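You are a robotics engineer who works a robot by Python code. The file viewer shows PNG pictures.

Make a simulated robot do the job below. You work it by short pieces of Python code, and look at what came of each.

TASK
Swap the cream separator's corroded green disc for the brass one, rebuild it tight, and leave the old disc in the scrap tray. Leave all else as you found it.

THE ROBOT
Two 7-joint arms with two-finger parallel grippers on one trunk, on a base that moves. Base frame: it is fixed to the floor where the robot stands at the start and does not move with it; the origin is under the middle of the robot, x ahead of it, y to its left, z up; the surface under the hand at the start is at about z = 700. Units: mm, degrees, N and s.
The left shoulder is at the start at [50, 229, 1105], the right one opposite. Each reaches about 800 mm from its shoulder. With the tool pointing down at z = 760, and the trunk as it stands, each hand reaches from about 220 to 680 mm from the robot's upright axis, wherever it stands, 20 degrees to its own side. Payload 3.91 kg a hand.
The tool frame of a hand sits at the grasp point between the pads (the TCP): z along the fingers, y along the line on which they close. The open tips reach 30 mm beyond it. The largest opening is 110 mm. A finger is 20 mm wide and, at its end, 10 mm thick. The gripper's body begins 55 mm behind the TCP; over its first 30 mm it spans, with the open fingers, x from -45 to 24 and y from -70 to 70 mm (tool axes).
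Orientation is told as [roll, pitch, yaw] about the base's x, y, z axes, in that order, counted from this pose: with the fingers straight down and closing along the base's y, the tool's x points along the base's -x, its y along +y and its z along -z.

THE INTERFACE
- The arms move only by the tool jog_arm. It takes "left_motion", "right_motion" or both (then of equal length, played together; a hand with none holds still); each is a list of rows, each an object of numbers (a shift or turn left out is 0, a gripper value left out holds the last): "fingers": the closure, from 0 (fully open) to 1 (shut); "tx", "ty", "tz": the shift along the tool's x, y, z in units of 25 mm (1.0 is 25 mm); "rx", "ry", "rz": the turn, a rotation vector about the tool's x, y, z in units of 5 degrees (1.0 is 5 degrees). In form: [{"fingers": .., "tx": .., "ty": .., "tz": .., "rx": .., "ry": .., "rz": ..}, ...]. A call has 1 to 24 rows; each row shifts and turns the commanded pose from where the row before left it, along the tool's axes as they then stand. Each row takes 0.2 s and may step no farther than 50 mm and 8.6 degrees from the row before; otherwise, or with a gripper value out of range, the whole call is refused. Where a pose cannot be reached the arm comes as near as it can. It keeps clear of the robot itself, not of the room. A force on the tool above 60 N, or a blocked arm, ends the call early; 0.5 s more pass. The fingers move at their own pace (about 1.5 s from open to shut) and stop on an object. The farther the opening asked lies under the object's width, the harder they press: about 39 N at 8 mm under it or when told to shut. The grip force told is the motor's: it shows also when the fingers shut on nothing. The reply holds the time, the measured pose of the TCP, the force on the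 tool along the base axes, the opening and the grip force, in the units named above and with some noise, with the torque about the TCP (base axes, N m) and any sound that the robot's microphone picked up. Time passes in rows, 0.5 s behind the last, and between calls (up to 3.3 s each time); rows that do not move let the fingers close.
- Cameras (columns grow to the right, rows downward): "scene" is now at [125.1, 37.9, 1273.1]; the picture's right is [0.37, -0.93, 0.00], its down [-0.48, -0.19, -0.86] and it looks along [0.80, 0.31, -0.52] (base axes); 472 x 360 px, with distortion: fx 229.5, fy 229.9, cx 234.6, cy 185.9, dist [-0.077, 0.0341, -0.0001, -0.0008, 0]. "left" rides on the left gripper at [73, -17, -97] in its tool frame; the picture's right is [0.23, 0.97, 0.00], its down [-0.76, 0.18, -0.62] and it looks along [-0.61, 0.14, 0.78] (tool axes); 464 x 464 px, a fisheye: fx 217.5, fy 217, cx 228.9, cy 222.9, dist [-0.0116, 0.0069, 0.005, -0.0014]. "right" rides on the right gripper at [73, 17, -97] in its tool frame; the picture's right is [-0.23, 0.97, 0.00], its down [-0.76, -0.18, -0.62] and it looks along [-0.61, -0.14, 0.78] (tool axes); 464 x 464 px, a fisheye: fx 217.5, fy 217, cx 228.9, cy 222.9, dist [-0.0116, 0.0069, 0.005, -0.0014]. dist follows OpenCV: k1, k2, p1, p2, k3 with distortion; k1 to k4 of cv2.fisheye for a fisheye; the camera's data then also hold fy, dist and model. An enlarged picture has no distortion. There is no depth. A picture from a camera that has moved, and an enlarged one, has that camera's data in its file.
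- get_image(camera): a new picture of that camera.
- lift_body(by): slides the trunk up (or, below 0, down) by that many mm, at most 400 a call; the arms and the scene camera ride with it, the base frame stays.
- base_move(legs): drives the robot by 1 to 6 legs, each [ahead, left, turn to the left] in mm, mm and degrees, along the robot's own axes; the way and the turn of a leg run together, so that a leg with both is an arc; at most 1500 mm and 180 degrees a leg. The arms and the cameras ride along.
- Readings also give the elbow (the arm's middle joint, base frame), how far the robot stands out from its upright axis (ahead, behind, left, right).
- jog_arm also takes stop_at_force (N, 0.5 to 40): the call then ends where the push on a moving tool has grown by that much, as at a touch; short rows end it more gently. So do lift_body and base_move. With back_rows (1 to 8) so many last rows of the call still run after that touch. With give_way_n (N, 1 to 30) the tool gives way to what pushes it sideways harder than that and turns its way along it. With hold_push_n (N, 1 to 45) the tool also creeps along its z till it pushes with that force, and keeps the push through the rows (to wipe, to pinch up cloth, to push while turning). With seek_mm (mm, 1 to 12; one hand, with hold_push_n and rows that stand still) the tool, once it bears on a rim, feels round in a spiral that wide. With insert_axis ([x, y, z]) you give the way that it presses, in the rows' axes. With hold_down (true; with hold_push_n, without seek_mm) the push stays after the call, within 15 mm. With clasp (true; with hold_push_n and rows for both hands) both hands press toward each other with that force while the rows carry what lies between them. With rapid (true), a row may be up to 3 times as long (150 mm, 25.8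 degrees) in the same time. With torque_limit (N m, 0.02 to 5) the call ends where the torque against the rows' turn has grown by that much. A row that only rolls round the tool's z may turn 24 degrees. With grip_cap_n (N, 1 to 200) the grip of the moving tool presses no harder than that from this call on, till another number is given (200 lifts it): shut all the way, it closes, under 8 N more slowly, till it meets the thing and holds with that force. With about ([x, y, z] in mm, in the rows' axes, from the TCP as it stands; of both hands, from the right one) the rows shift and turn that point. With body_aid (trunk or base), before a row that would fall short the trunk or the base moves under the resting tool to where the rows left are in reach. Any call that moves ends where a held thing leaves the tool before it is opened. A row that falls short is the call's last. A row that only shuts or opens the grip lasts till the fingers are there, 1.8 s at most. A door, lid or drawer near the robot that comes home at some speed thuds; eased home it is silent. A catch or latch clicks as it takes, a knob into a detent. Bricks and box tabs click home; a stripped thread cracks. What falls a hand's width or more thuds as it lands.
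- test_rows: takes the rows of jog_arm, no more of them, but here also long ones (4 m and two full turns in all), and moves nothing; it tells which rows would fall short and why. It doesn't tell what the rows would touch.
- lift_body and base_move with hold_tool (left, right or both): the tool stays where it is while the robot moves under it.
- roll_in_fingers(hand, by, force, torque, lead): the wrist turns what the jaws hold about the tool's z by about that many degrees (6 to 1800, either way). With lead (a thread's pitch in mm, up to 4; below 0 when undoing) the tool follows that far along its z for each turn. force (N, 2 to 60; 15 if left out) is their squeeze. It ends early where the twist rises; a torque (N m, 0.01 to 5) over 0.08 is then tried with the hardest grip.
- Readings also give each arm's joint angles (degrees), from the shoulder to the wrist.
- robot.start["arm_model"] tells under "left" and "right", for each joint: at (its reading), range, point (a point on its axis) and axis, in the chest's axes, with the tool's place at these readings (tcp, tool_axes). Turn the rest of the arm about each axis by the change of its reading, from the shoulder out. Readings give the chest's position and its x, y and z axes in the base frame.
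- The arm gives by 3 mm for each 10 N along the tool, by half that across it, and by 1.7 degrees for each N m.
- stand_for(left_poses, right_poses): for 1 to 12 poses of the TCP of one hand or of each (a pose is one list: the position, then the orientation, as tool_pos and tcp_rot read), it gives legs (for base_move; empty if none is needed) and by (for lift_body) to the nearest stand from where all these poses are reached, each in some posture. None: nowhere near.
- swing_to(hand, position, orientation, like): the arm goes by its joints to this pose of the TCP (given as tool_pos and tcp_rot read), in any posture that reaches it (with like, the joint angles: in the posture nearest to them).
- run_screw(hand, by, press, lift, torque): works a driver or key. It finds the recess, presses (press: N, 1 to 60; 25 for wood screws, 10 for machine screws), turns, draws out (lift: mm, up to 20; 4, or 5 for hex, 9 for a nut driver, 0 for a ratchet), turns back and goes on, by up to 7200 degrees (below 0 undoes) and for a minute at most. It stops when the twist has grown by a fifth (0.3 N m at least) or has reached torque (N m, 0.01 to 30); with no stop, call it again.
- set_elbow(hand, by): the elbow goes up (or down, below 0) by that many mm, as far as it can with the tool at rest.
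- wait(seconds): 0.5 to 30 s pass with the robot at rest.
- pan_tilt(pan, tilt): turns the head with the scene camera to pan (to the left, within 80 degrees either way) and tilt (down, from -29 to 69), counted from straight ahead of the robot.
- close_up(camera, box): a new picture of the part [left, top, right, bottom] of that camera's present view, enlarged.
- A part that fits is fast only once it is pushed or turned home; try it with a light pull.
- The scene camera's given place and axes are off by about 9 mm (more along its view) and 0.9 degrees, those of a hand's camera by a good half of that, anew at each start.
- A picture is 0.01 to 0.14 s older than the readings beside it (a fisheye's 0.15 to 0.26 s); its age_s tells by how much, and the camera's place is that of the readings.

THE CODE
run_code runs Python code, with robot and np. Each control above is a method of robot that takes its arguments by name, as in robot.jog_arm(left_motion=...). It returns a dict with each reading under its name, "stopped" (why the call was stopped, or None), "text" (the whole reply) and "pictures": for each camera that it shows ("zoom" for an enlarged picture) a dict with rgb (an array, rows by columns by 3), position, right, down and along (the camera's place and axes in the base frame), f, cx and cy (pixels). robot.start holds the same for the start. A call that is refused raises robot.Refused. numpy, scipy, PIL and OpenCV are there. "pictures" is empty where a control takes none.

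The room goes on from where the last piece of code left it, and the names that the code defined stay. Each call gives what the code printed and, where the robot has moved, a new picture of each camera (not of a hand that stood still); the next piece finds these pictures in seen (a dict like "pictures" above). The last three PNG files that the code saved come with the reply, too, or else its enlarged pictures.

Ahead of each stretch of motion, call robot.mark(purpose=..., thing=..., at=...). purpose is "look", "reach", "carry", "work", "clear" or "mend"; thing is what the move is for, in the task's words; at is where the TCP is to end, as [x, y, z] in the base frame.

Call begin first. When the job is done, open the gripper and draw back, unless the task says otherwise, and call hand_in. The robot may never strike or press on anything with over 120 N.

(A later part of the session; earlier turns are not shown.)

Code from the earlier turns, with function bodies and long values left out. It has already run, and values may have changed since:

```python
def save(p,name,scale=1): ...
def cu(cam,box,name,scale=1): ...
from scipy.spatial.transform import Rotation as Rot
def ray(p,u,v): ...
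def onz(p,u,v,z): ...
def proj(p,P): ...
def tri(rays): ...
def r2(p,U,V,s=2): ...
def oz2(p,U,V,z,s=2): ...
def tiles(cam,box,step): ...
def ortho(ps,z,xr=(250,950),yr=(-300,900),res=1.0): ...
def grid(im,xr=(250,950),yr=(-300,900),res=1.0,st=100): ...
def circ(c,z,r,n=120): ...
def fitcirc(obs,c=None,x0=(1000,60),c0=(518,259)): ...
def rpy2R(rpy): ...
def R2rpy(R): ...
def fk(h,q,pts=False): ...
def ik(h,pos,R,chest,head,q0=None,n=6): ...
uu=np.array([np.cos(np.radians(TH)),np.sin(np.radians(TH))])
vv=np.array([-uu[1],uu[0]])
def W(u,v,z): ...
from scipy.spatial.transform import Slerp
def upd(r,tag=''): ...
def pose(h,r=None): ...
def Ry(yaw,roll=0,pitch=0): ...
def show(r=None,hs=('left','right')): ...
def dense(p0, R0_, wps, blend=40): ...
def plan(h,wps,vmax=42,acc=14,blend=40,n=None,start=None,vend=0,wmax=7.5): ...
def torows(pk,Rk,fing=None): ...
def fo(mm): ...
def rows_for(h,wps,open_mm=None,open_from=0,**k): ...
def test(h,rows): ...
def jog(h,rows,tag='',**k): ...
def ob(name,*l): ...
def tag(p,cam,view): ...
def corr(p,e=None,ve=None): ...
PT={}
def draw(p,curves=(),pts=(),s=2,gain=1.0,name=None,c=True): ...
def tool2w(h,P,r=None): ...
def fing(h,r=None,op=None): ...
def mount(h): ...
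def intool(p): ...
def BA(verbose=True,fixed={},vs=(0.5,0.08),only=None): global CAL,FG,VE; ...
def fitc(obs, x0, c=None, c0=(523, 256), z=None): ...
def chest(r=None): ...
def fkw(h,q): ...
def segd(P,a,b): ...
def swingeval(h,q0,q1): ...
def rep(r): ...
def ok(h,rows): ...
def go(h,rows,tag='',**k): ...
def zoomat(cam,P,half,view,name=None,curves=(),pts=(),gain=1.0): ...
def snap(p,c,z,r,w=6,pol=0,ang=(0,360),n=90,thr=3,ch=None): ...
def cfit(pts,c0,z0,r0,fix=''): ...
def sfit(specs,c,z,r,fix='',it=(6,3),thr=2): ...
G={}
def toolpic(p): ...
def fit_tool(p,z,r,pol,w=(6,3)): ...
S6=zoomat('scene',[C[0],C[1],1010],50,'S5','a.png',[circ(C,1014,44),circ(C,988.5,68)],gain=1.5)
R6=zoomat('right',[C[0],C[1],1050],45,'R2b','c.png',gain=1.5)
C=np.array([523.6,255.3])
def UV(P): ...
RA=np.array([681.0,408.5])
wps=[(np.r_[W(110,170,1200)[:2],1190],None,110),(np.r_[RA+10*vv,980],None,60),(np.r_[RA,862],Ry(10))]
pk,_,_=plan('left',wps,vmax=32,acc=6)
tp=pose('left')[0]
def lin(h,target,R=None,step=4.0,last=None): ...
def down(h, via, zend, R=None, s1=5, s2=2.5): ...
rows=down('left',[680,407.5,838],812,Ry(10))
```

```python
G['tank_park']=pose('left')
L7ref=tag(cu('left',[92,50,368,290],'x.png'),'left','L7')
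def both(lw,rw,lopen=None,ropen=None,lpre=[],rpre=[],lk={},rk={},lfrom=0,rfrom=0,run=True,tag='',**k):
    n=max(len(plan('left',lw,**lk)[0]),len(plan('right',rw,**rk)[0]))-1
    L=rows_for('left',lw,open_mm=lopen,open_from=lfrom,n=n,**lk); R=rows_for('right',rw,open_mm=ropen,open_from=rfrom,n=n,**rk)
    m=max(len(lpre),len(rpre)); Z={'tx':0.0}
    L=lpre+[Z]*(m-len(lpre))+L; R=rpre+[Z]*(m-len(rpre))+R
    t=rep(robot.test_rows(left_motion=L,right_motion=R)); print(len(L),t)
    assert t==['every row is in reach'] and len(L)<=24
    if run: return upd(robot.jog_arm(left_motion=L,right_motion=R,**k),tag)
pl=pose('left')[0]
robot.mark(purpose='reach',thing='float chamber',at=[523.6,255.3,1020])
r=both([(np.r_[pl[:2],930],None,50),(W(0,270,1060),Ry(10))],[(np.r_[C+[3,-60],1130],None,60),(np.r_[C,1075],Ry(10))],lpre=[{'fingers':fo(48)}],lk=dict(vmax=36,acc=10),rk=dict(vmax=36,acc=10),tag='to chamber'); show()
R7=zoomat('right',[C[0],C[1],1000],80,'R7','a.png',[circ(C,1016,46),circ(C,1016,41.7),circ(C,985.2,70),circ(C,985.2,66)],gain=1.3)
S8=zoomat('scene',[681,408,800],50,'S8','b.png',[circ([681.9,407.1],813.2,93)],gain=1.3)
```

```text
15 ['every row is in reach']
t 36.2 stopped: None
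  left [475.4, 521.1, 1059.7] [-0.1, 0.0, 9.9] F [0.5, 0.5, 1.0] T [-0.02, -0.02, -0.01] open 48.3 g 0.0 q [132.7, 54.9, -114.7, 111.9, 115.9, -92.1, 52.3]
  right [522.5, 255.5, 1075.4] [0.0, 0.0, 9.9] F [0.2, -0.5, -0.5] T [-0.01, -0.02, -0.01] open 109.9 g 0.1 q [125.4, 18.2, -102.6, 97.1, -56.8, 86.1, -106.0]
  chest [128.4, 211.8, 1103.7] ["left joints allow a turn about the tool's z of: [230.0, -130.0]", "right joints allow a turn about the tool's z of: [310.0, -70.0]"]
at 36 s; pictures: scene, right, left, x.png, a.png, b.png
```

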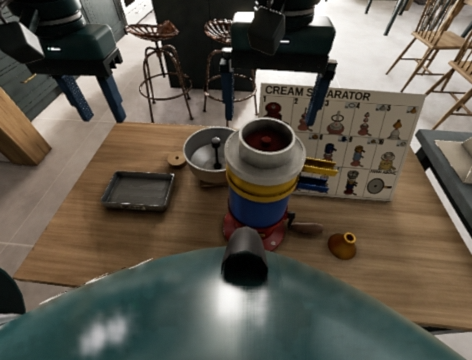

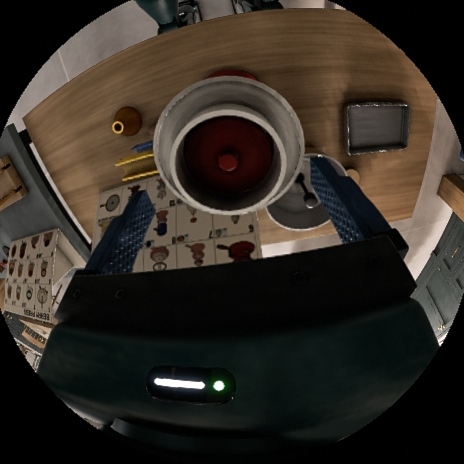

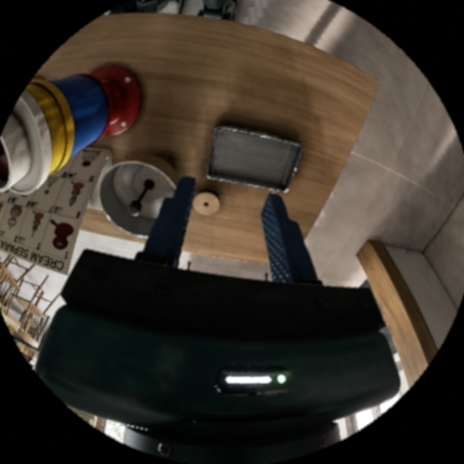

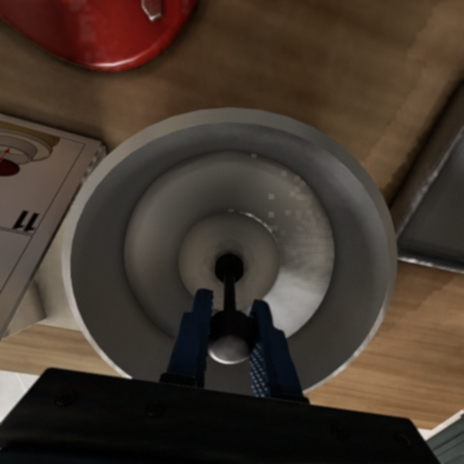

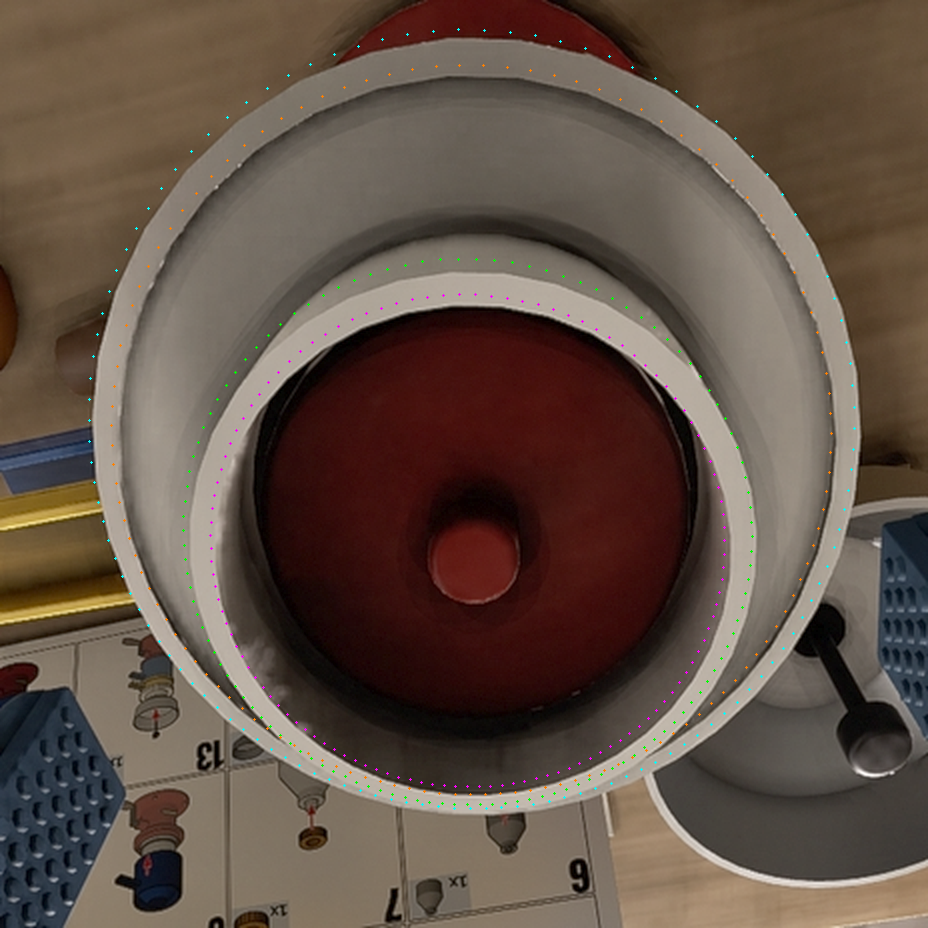

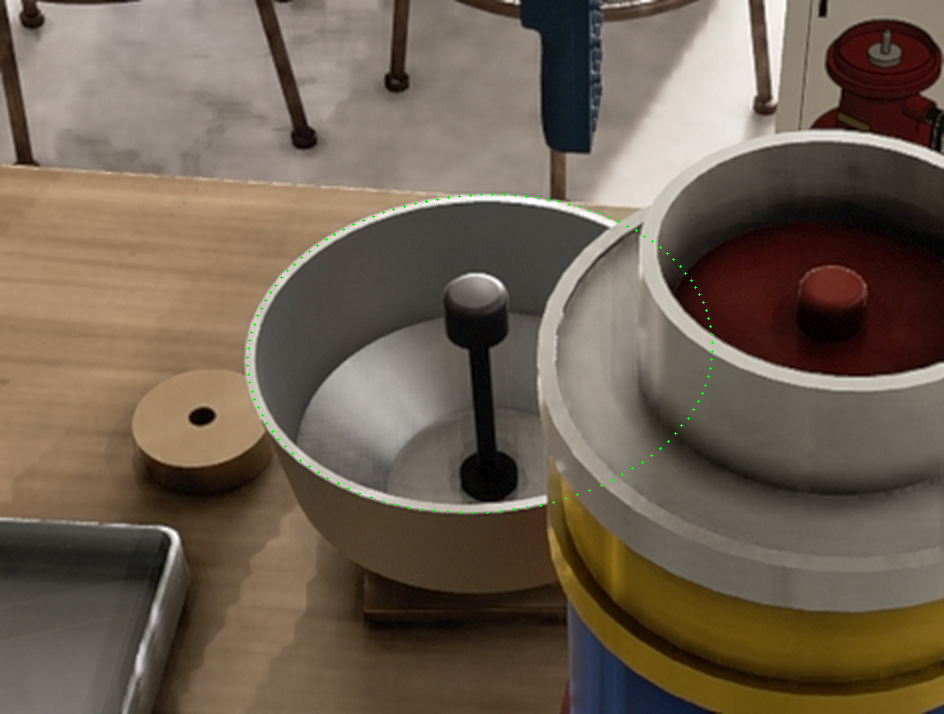

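```python
for nm,z,r_,pol in(('co',1016,46,-1),('ci',1016,41.7,1),('po',985.2,70,-1),('pi',985.2,66,1)):
    print(nm,sfit([(R7,pol)],C+1.5*uu,z,r_,fix='r',it=(6,3)),sfit([(R7,pol),(S8,pol),(R6,pol),(S6,pol)],C+1.0*uu,z,r_,it=(5,3)))
    print('   tool',sfit([(intool(R7),pol)],[-2,0],1075.4-z,r_,fix='r',it=(6,3)))
print(pose('right'),R7['position'])
```

```text
co (array([ 525.2,  256.1, 1016.4,   46. ]), 'n=84 med=0.05 in=0.94') (array([ 524.1,  255.9, 1016.1,   46.1]), 'n=255 med=0.29 in=0.87')
   tool (array([-1.4, -0. , 60.1, 46. ]), 'n=85 med=0.06 in=0.93')
ci (array([ 524.9,  256.1, 1017. ,   41.7]), 'n=83 med=0.04 in=1.00') (array([ 525.3,  255.6, 1014.8,   41.8]), 'n=284 med=0.14 in=0.79')
   tool (array([-1.1,  0.1, 59.5, 41.7]), 'n=83 med=0.04 in=1.00')
po (array([524.6, 256.1, 986.4,  70. ]), 'n=90 med=0.06 in=1.00') (array([525.4, 255.8, 984. ,  70.7]), 'n=229 med=0.25 in=0.87')
   tool (array([-0.9,  0.1, 90.2, 70. ]), 'n=89 med=0.07 in=1.00')
pi (array([525. , 256.1, 985.6,  66. ]), 'n=71 med=0.07 in=1.00') (array([524.1, 255.6, 984.7,  65.9]), 'n=252 med=0.21 in=0.81')
   tool (array([-1.2,  0.1, 90.9, 66. ]), 'n=72 med=0.07 in=1.00')
(array([ 522.5,  255.5, 1075.4]), array([[-1. , -0.2,  0. ],
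       [-0.2,  1. ,  0. ],
       [ 0. ,  0. , -1. ]])) [ 449.   260.4 1173.9]
at 36 s; pictures: none, as the robot has not moved
```

```python
p,R=pose('right')
tgt=p+R@np.array([-1.2,0.1,0]); tgt[2]=1019
rows=rows_for('right',[(tgt,None)],vmax=22,acc=7)+[{'fingers':1.0}]
r=go('right',rows,'chamber grip'); show(hs=['right']); G['chamber']=pose('right')
R8ref=tag(cu('right',[110,40,350,260],'x.png'),'right','R8')
robot.mark(purpose='carry',thing='float chamber with its float',at=list(W(-20,-400,745)))
p,R=pose('right')
r=go('right',rows_for('right',[(p+[0,0,50],None)],vmax=14,acc=3),'chamber up'); show(hs=['right'])
S9=zoomat('scene',[C[0],C[1],985],60,'S9','a.png',gain=1.4)
L9=zoomat('left',[C[0],C[1],965],35,'L9','b.png',gain=1.4)
```

```text
t 38.8 stopped: None
  right [523.6, 254.8, 1020.2] [0.0, 0.0, 9.9] F [0.5, -0.3, -0.1] T [-0.02, -0.07, -0.02] open 91.8 g 39.0 q [121.2, 18.2, -106.5, 101.5, -61.8, 79.4, -103.8]
  chest [128.3, 211.8, 1103.8] ["right joints allow a turn about the tool's z of: [310.0, -70.0]"]
t 40.9 stopped: None
  right [525.0, 255.9, 1069.9] [0.0, 0.0, 9.9] F [0.5, -0.5, -2.6] T [0.01, 0.01, 0.02] open 91.8 g 38.5 q [124.5, 18.4, -102.5, 97.6, -57.8, 85.7, -105.7]
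  chest [128.4, 211.8, 1103.8] ["right joints allow a turn about the tool's z of: [310.0, -70.0]"]
at 41 s; pictures: scene, right, x.png, a.png, b.png
```

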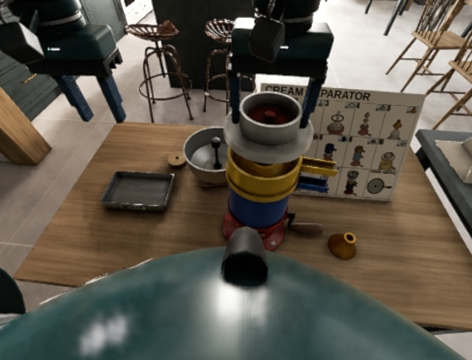

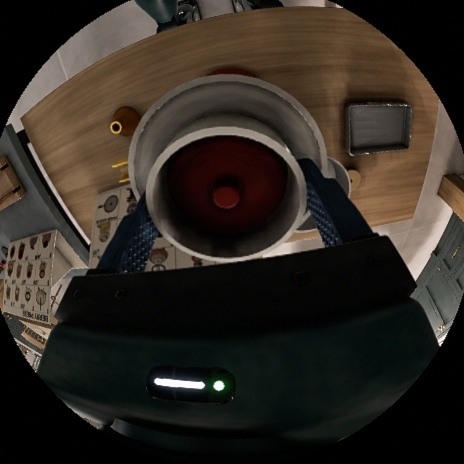

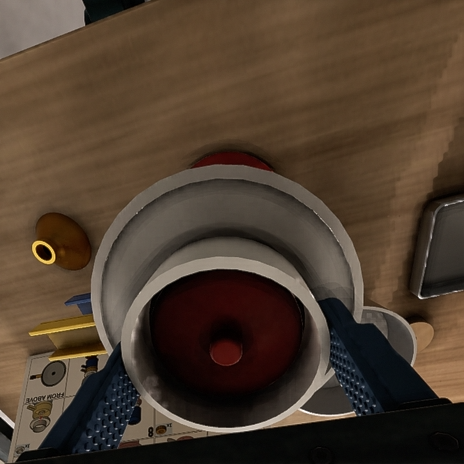

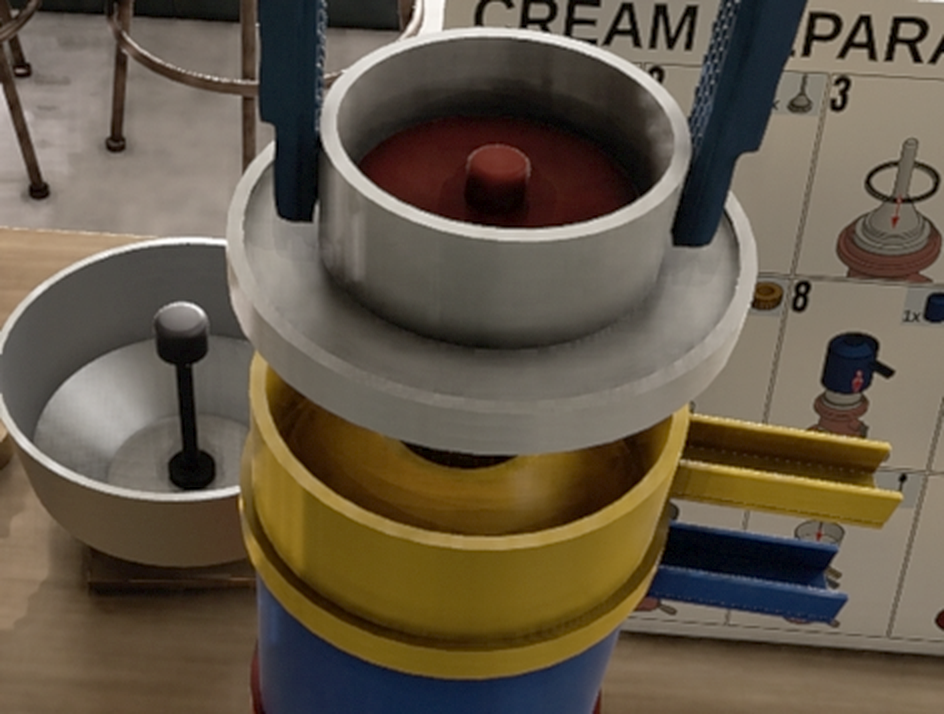

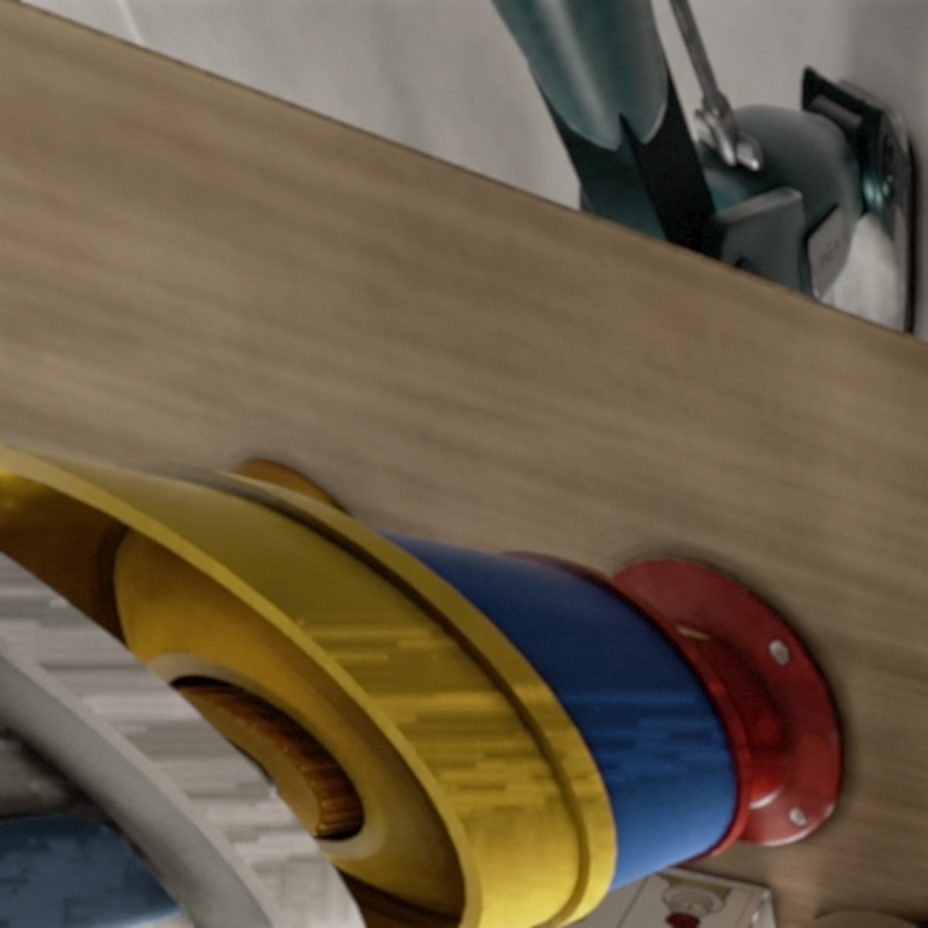

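```python
PA=W(-20,-400,778)
robot.mark(purpose='carry',thing='float chamber with its float',at=list(W(-20,-400,748)))
r=both([(W(0,62,1040),Ry(10))],[(W(-10,-330,1060),None,150),(W(-20,-400,860),None,40),(PA,Ry(10))],lopen=30,lk=dict(vmax=36,acc=8),rk=dict(vmax=38,acc=8),tag='chamber carry'); show()
L10=zoomat('left',[C[0],C[1],965],85,'L10','a.png',[circ(C,979,65),circ(C,979,61)],gain=1.3)
S10=zoomat('scene',[C[0],C[1],950],50,'S10','b.png',[circ(C,979,65),circ(C,979,61)],gain=1.4)
```

```text
21 ['every row is in reach']
t 45.5 stopped: None
  left [515.1, 315.2, 1040.8] [0.1, 0.0, 10.3] F [0.6, -0.3, 0.3] T [-0.02, -0.04, 0.02] open 30.3 g 0.0 q [125.8, 19.8, -108.9, 101.6, 122.2, -79.5, 73.7]
  right [573.0, -143.4, 778.8] [0.0, 0.0, 9.9] F [-0.2, -0.6, -2.0] T [0.0, 0.01, -0.01] open 91.8 g 38.7 q [97.6, 78.0, -124.7, 104.3, -95.6, 63.1, -152.8]
  chest [128.1, 211.1, 1106.7] ["left joints allow a turn about the tool's z of: [250.0, -130.0]", "right joints allow a turn about the tool's z of: [320.0, -20.0]"]
at 46 s; pictures: scene, right, left, a.png, b.png
```

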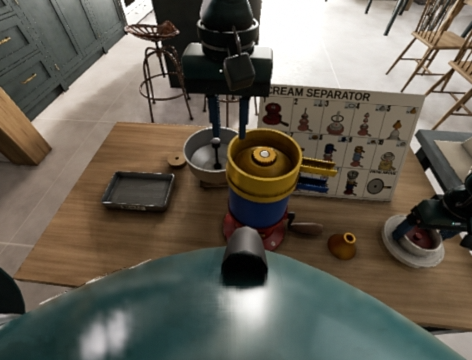

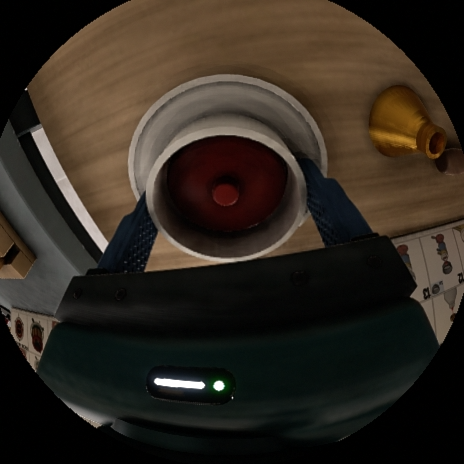

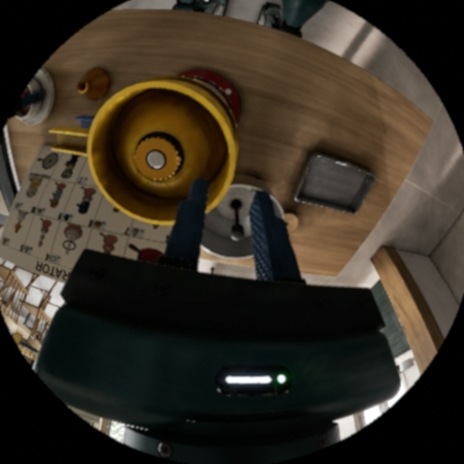

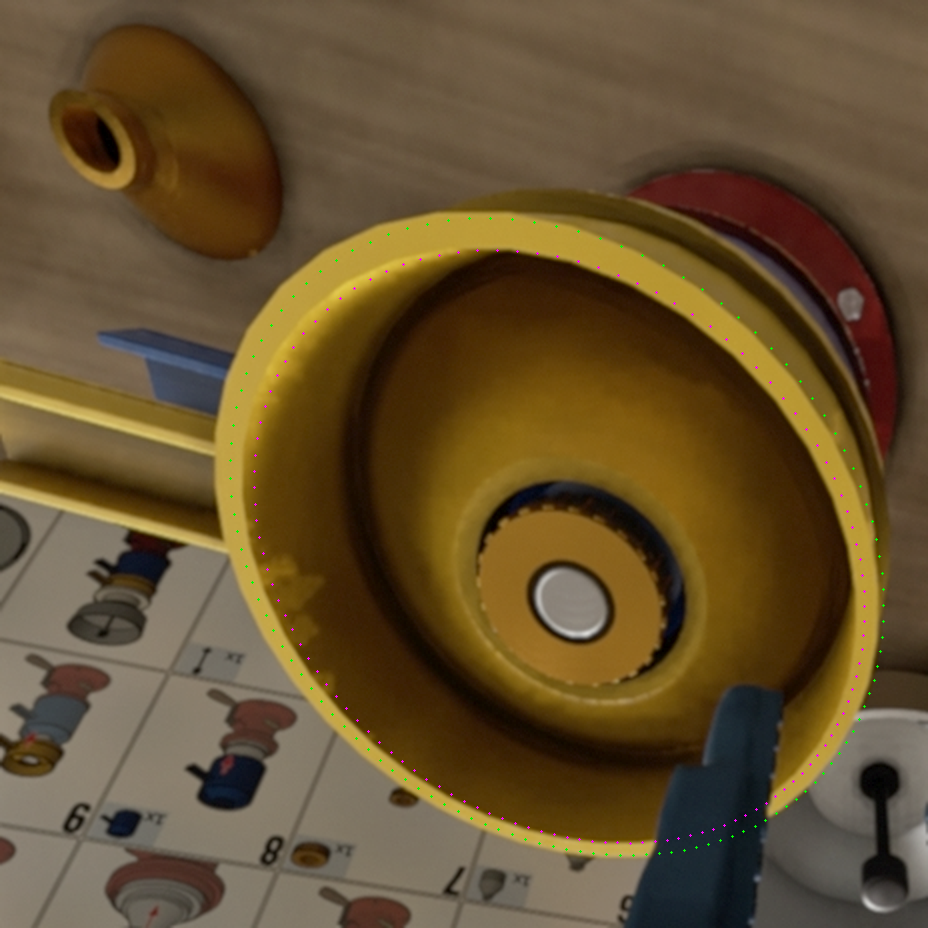

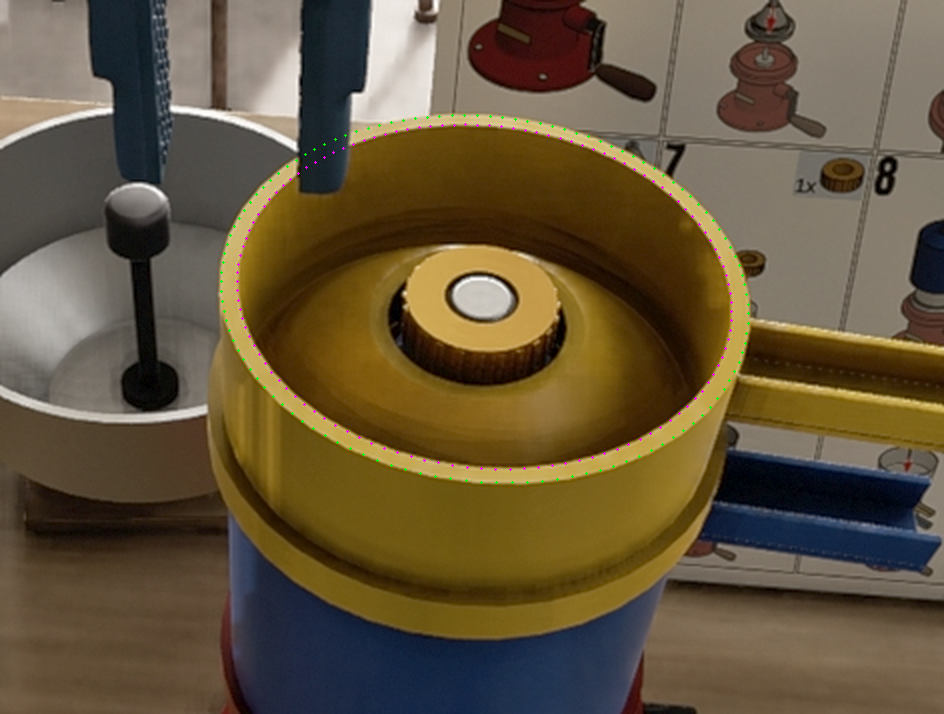

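```python
p,R=pose('right')
r=go('right',down('right',[p[0],p[1],756],738),'chamber down',stop_at_force=4); show(hs=['right']); G['chamber_park']=pose('right')
R9ref=tag(cu('right',[110,40,350,260],'x.png'),'right','R9')
print('yo',sfit([(L10,-1,(100,420)),(S10,-1)],C,979,65,it=(6,3)))
print('yi',sfit([(L10,1),(S10,1)],C,979,61,it=(6,3)))
print('yo L',sfit([(L10,-1,(100,420))],C,979,65.3,fix='r',it=(6,3)))
print('yi tool',sfit([(intool(L10),1)],[0,-62],62,61,fix='r',it=(10,6,3)))
print('hole',sfit([(L10,1),(S10,1)],C,957,22,it=(10,6,3)))
print('floor edge',sfit([(L10,-1,(-120,120))],C,938,58,fix='c',it=(14,6,3)))
print('spindle',tri([r2(corr(L10),571,601),r2(corr(S10),483,297)]))
print('nut',sfit([(L10,-1),(S10,-1)],C,968,19,it=(8,4,3)))
```

```text
t 48.0 stopped: stopped in row 10 (right hand): the force on the tool changed by as much as was asked; the commanded pose now lies on the row's line, as far along as the tool got
  right [572.4, -141.8, 749.1] [0.0, 0.0, 9.9] F [1.3, 0.0, -1.1] T [0.03, 0.03, 0.01] open 91.8 g 39.1 q [92.6, 75.4, -125.1, 101.6, -96.6, 58.0, -152.1]
  chest [129.4, 212.1, 1106.7] ["right joints allow a turn about the tool's z of: [320.0, -20.0]", "stopped in row 10 (right hand): the force on the tool changed by as much as was asked; the commanded pose now lies on the row's line, as far along as the tool got"]
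yo (array([525. , 255.4, 977.9,  65.7]), 'n=112 med=0.11 in=0.90')
yi (array([524. , 255.3, 978.8,  60.7]), 'n=132 med=0.13 in=0.91')
yo L (array([523.7, 253.7, 980.4,  65.3]), 'n=79 med=0.06 in=1.00')
yi tool (array([  1. , -63.5,  62. ,  61. ]), 'n=70 med=0.07 in=1.00')
hole (array([523.8, 254.4, 964.4,  21.9]), 'n=94 med=0.19 in=0.81')
floor edge (array([523.6, 255.3, 935.3,  59.4]), 'n=51 med=0.23 in=0.75')
spindle (array([522.8, 253.9, 974.8]), [0.7, 0.7])
nut (array([523. , 254.8, 974.3,  19.1]), 'n=131 med=0.21 in=0.76')
at 48 s; pictures: scene, right, x.png
```

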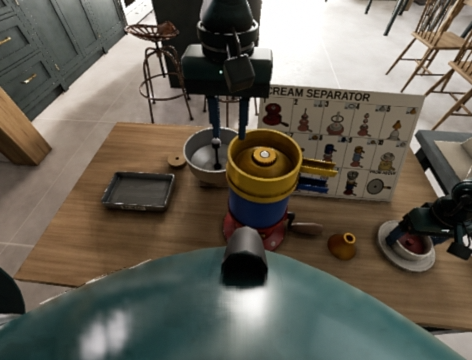

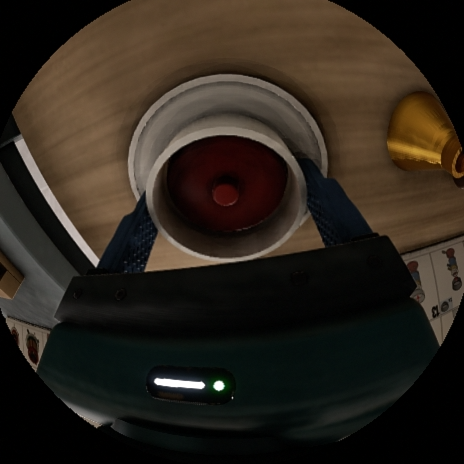

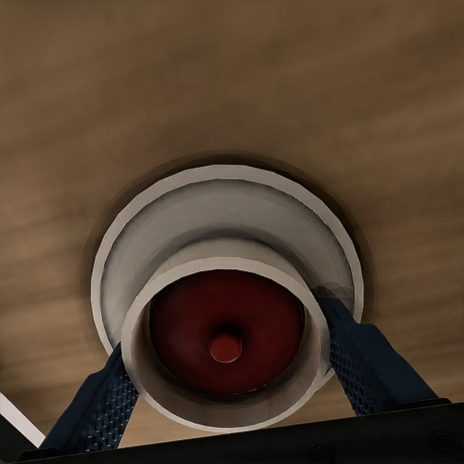

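```python
p,R=pose('left'); pr=pose('right')[0]
tl=p+R@np.array([1.0,-63.5+63.1,0]); tl[2]=985
print(tl,UV(tl))
robot.mark(purpose='reach',thing='yellow cream spout cover',at=list(tl))
r=both([(tl,None)],[(np.r_[pr[:2],860],None,60),(W(-10,-270,1030),Ry(10))],lopen=18,rpre=[{'fingers':0.0}],lk=dict(vmax=20,acc=6),rk=dict(vmax=40,acc=12),tag='yellow reach')
r=jog('left',[{'fingers':1.0}],'yellow grip'); show(); G['yellow']=pose('left')
L11ref=tag(cu('left',[50,70,260,280],'a.png',2),'left','L11')
S11=zoomat('scene',[C[0],C[1],950],50,'S11','b.png',[circ(C,979,65.3),circ(C,979,61)],gain=1.4)
```

```text
[513.9 315.  985. ] [ 0.8 60.5]
13 ['every row is in reach']
t 52.3 stopped: None
  left [514.0, 315.7, 984.0] [0.0, 0.0, 10.3] F [0.2, 0.0, 0.5] T [-0.02, -0.04, 0.01] open 4.6 g 38.8 q [121.2, 19.2, -112.7, 105.0, 116.6, -73.0, 76.4]
  right [560.3, -13.2, 1030.5] [0.0, 0.0, 10.0] F [0.9, 0.0, 0.4] T [-0.03, 0.0, -0.01] open 110.0 g 0.1 q [118.8, 66.2, -102.1, 114.9, -73.5, 98.1, -131.3]
  chest [128.0, 211.2, 1105.2] ["left joints allow a turn about the tool's z of: [250.0, -120.0]"]
at 52 s; pictures: scene, right, left, a.png, b.png
```

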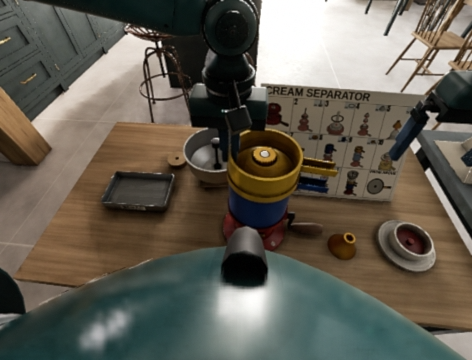

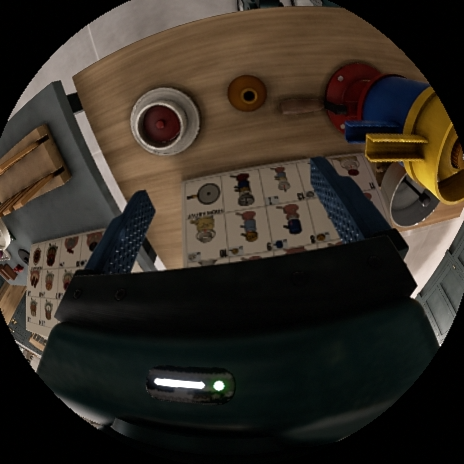

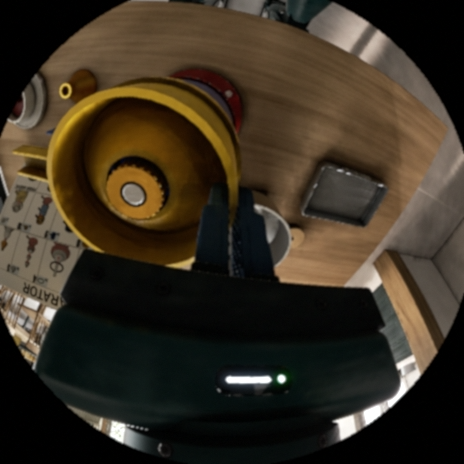

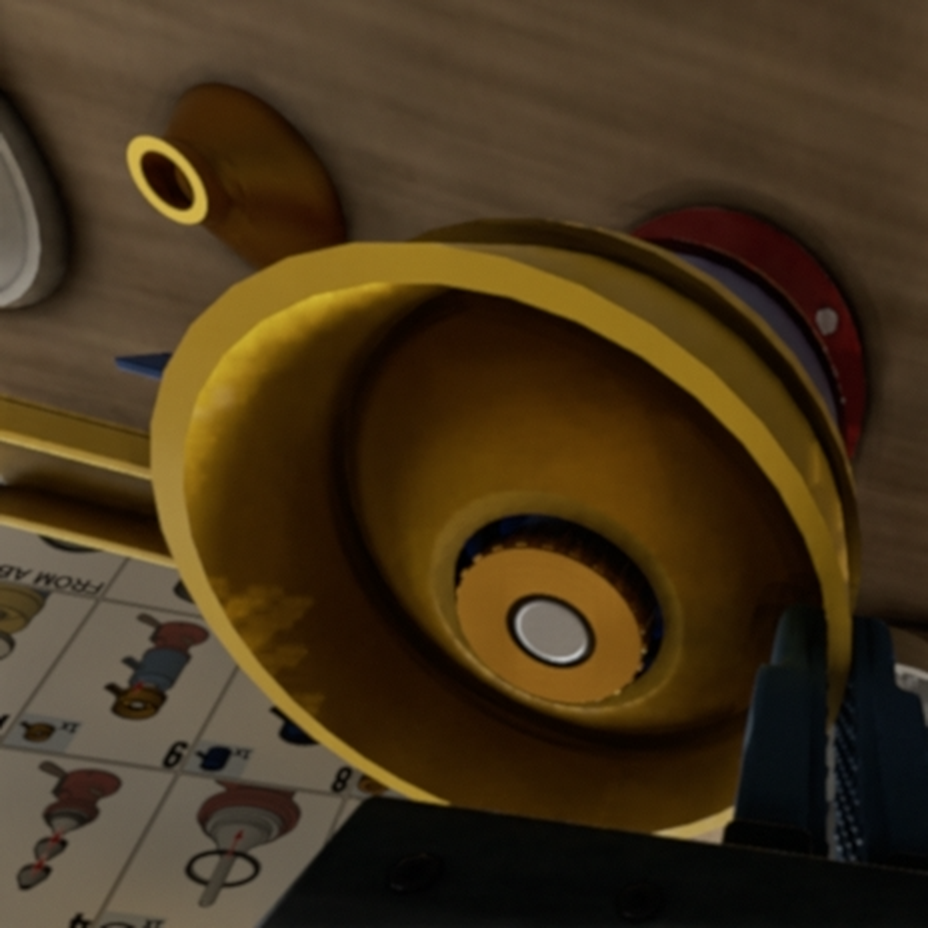

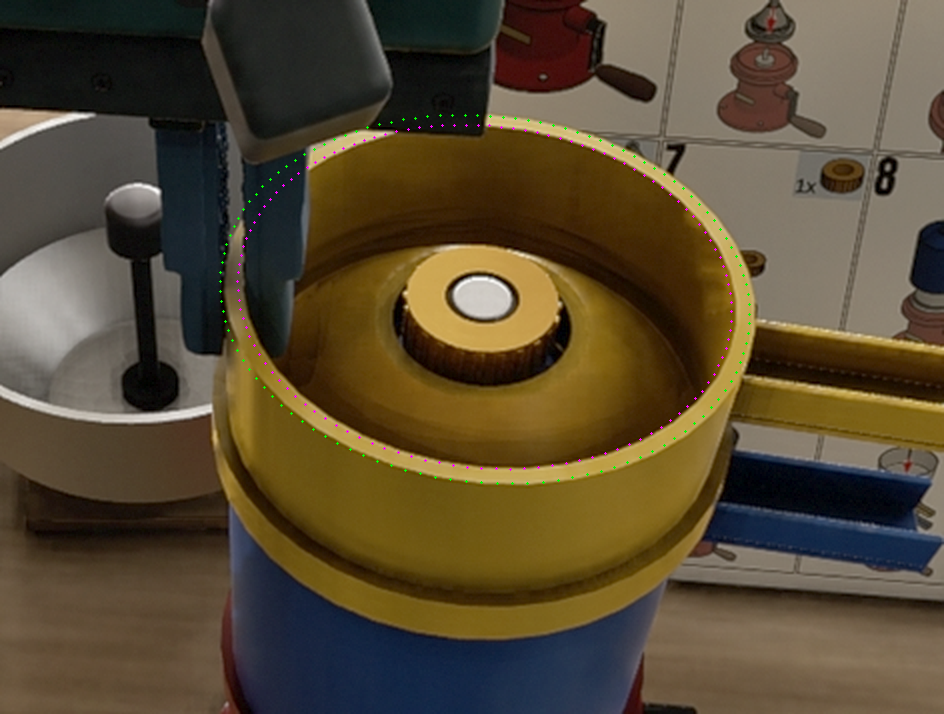

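```python
robot.mark(purpose='carry',thing='yellow cream spout cover',at=list(W(-85,523,760)))
p,R=pose('left')
r=go('left',rows_for('left',[(p+np.r_[0.8*vv,72],None)],vmax=14,acc=3),'yellow up'); show(hs=['left'])
L12=tag(cu('left',[50,70,260,280],'a.png',2),'left','L12')
S12=zoomat('scene',[C[0],C[1],975],62,'S12','b.png',gain=1.4)
for P_ in (L11ref,L12): print(sfit([(intool(P_),1,(-100,100))],[0,-63],5.5,61,fix='r',it=(10,6,3)))
```

```text
t 54.6 stopped: None
  left [513.1, 316.9, 1057.0] [0.2, 0.1, 10.3] F [0.3, 0.4, -2.0] T [0.12, 0.02, 0.01] open 4.6 g 38.7 q [126.9, 20.0, -107.5, 100.5, 123.6, -81.8, 73.1]
  chest [127.6, 210.8, 1105.5] ["left joints allow a turn about the tool's z of: [250.0, -130.0]"]
(array([  0.4, -63.7,   6.2,  61. ]), 'n=69 med=0.06 in=0.96')
(array([  0.2, -63.8,   6.4,  61. ]), 'n=71 med=0.05 in=0.94')
at 55 s; pictures: scene, left, a.png, b.png
```

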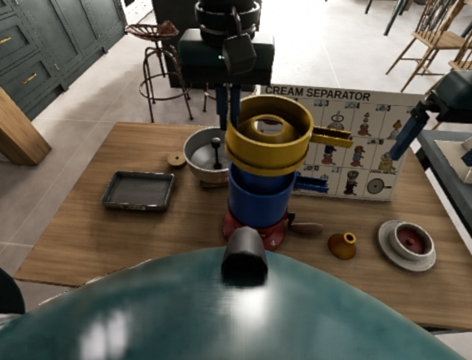

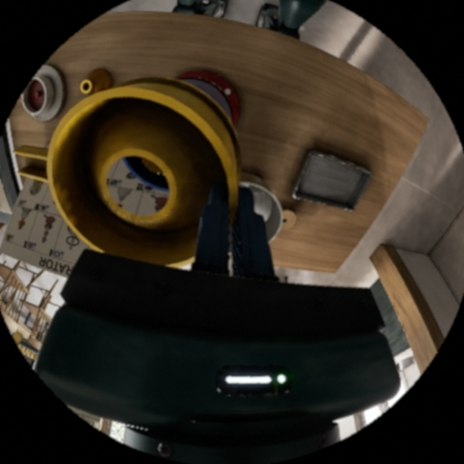

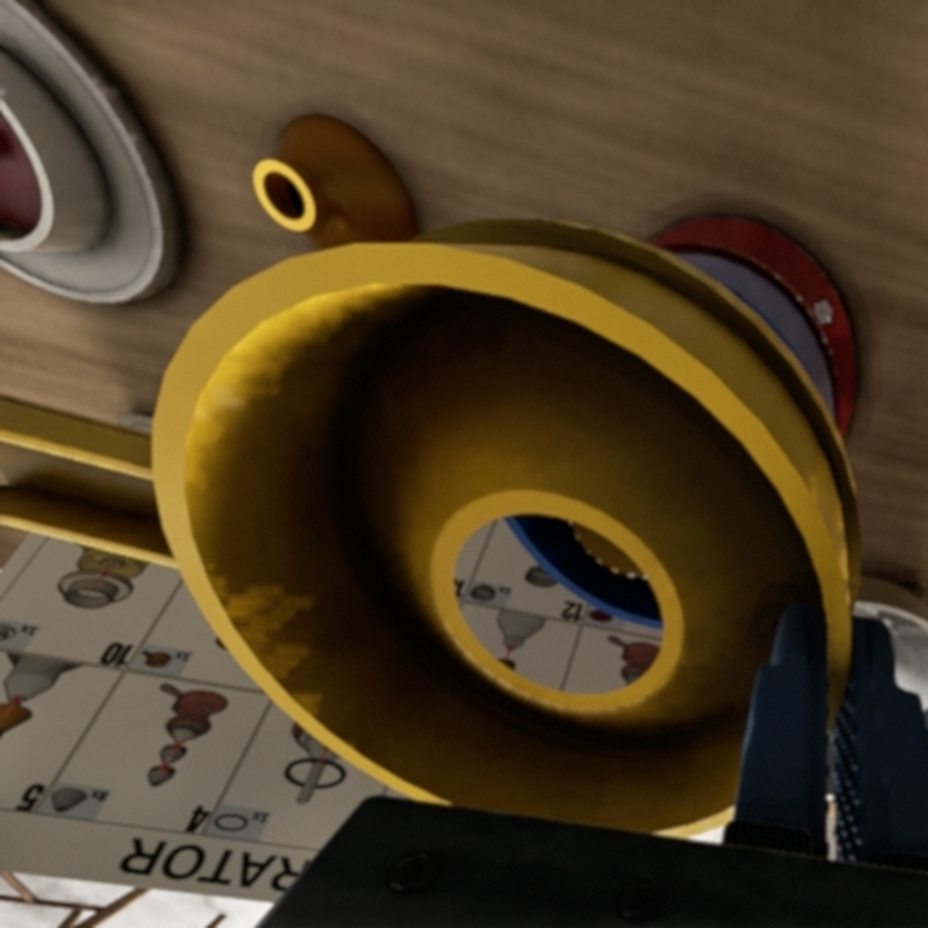

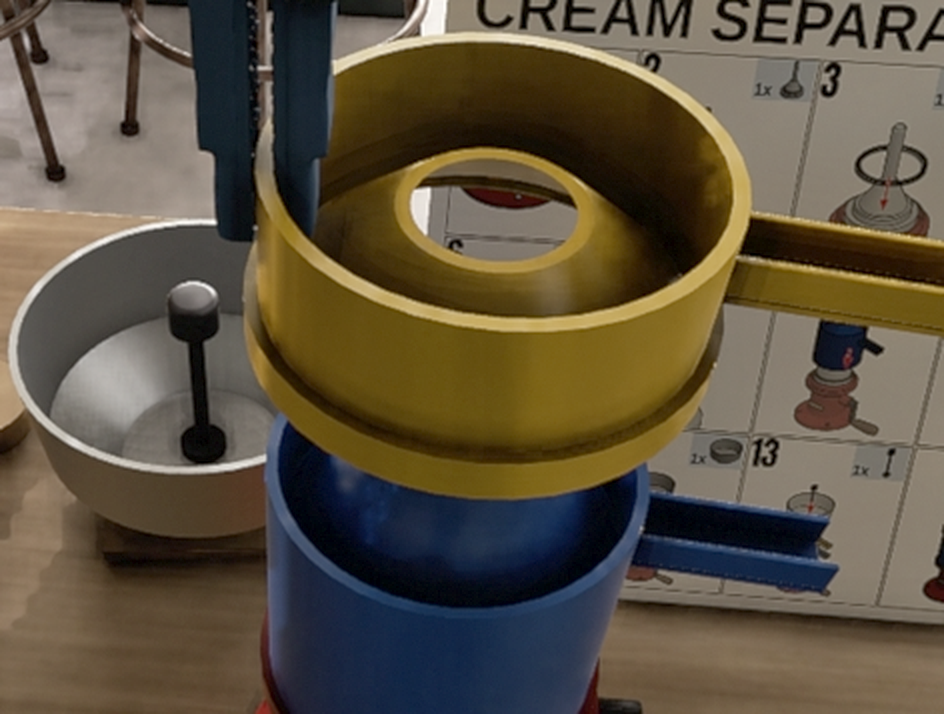

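```python
PY=W(-85,523,782)
rows=rows_for('left',[(W(-65,440,1055),None,170),(np.r_[PY[:2],860],None,40),(PY,Ry(10))],vmax=42,acc=9)
print(len(rows))
r=go('left',rows,'yellow carry'); show(hs=['left'])
p,R=pose('left')
r=go('left',down('left',[p[0],p[1],770],750),'yellow down',stop_at_force=4); show(hs=['left']); G['yellow_park']=pose('left')
S13=zoomat('scene',[C[0],C[1],915],50,'S13','a.png',[circ(C,929,65.3),circ(C,929,61)],gain=1.8)
R13=zoomat('right',[C[0],C[1],900],42,'R13','b.png',[circ(C,929,65.3),circ(C,929,61)],gain=1.8)
```

```text
20
t 59.1 stopped: None
  left [348.4, 754.4, 779.4] [-0.1, 0.1, 10.4] F [-0.2, 0.4, -1.7] T [0.09, 0.05, -0.02] open 4.5 g 39.7 q [101.3, 95.4, -126.6, 106.1, 81.5, -66.1, 13.3]
  chest [129.9, 211.1, 1109.4] ["left joints allow a turn about the tool's z of: [180.0, -160.0]"]
t 60.8 stopped: stopped in row 6 (left hand): the force on the tool changed by as much as was asked; the commanded pose now lies on the row's line, as far along as the tool got
  left [348.9, 754.3, 763.9] [-0.1, 0.1, 10.3] F [-0.9, -0.6, -0.5] T [0.07, 0.03, -0.03] open 4.5 g 38.5 q [99.4, 93.5, -128.1, 104.5, 81.7, -62.4, 13.8]
  chest [129.9, 210.9, 1109.3] ["left joints allow a turn about the tool's z of: [180.0, -160.0]", "stopped in row 6 (left hand): the force on the tool changed by as much as was asked; the commanded pose now lies on the row's line, as far along as the tool got"]
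at 61 s; pictures: scene, left, a.png, b.png
```

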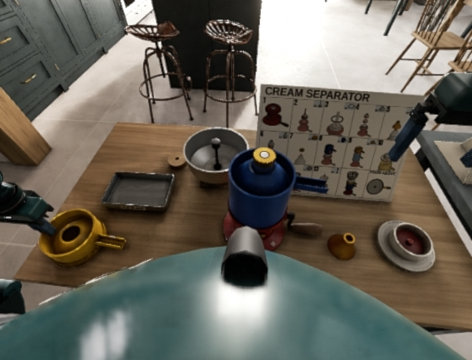

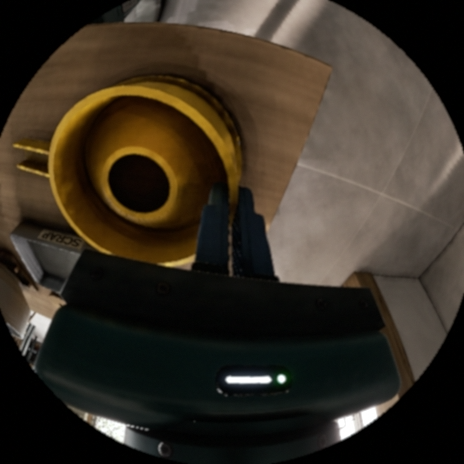

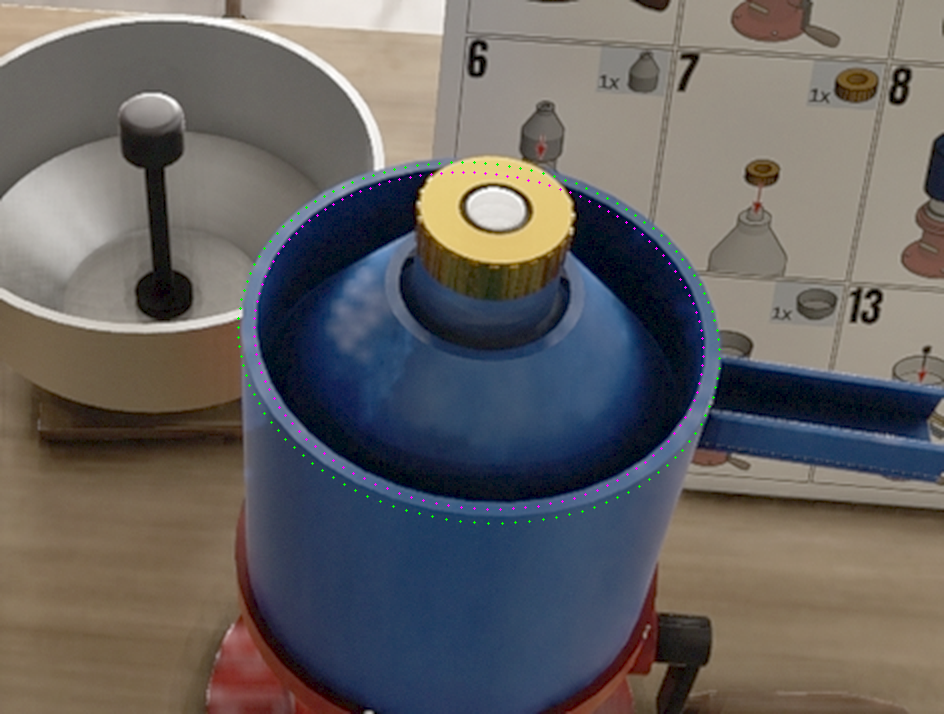

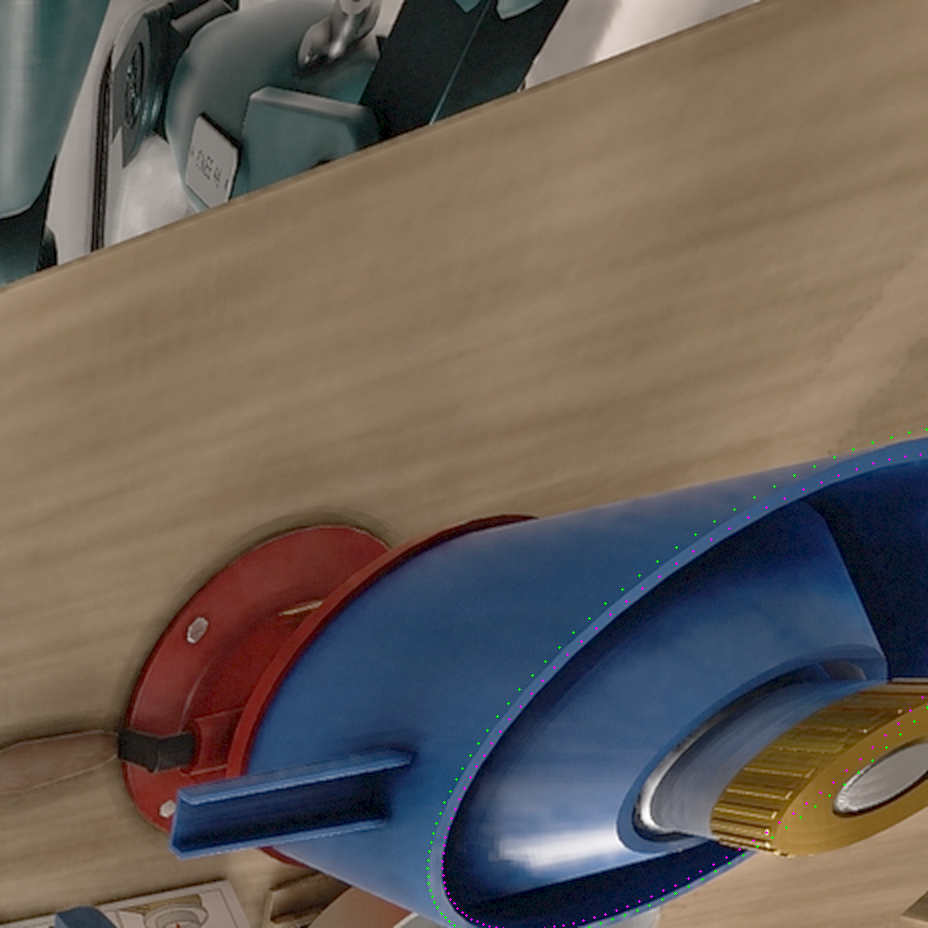

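```python
L13ref=tag(cu('left',[50,70,260,280],'x.png'),'left','L13')
R13b=tag(cu('right',[385,95,455,175],'x.png'),'right','R13')
print('bo',sfit([(R13,0),(S13,0)],C,930,64.3,it=(4,2.5)))
print('bi',sfit([(R13,1),(S13,1)],C,930,60.3,it=(5,3)))
print('cone top out',fitc([(S13,386,282),(S13,485,358),(S13,584,290),(S13,420,335),(S13,555,338),(R13,617,820),(R13,700,710),(R13,830,646),(R13,886,668),(R13,660,852)],(940,26),c=C))
print('cone top in',fitc([(S13,400,282),(S13,485,348),(S13,570,290),(R13,636,812),(R13,720,705),(R13,820,660)],(940,22),c=C))
def profile(p,U,V,c=None):
    o,d=r2(corr(p),U,V); c=C if c is None else c; out=[]
    for z in np.arange(880,945,5.):
        P=o+d*(z-o[2])/d[2]; out.append(np.linalg.norm(P[:2]-c))
    return np.array(out)
print(np.arange(880,945,5.))
prs=[profile(R13,U,V) for U,V in[(825,513),(850,577),(878,648)]]+[profile(S13,U,V) for U,V in[(300,307),(345,272),(385,250),(660,335),(625,295),(590,262)]]
for q in prs: print(q)
print('min',np.min(prs,0))
draw(R13b,name='a.png',gain=2.2);
```

```text
bo (array([524.8, 255.2, 930.1,  65. ]), 'n=123 med=0.11 in=0.93')
bi (array([524.9, 255.1, 930.1,  60.9]), 'n=128 med=0.11 in=0.98')
cone top out (array([944.5,  25.7]), array([-0., -3.,  5., -4., -2.,  7.,  3., -2., -1.,  6.]))
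cone top in (array([944. ,  22.3]), array([-2., -4.,  4.,  1.,  2., -1.]))
[880. 885. 890. 895. 900. 905. 910. 915. 920. 925. 930. 935. 940.]
[75.3 70.8 66.7 63.  59.7 56.9 54.8 53.4 52.7 52.8 53.7 55.3 57.6]
[85.5 79.4 73.4 67.7 62.1 56.9 52.  47.7 44.  41.2 39.5 38.9 39.5]
[109.3 101.9  94.6  87.2  80.   72.8  65.6  58.6  51.8  45.2  39.   33.4
  28.7]
[70.2 67.  63.9 61.  58.4 55.9 53.8 52.  50.5 49.4 48.7 48.4 48.6]
[74.6 70.4 66.4 62.5 58.7 55.1 51.6 48.4 45.4 42.8 40.5 38.7 37.5]
[79.2 74.6 70.1 65.5 61.1 56.7 52.4 48.2 44.2 40.4 36.8 33.6 30.8]
[76.1 72.5 69.1 65.8 62.7 59.8 57.1 54.7 52.6 50.8 49.4 48.5 47.9]
[79.9 75.6 71.4 67.3 63.3 59.4 55.7 52.1 48.8 45.7 43.  40.7 38.8]
[85.3 80.5 75.8 71.2 66.5 62.  57.5 53.1 48.8 44.7 40.7 37.  33.7]
min [70.2 67.  63.9 61.  58.4 55.1 51.6 47.7 44.  40.4 36.8 33.4 28.7]
at 61 s; pictures: x.png, a.png
```

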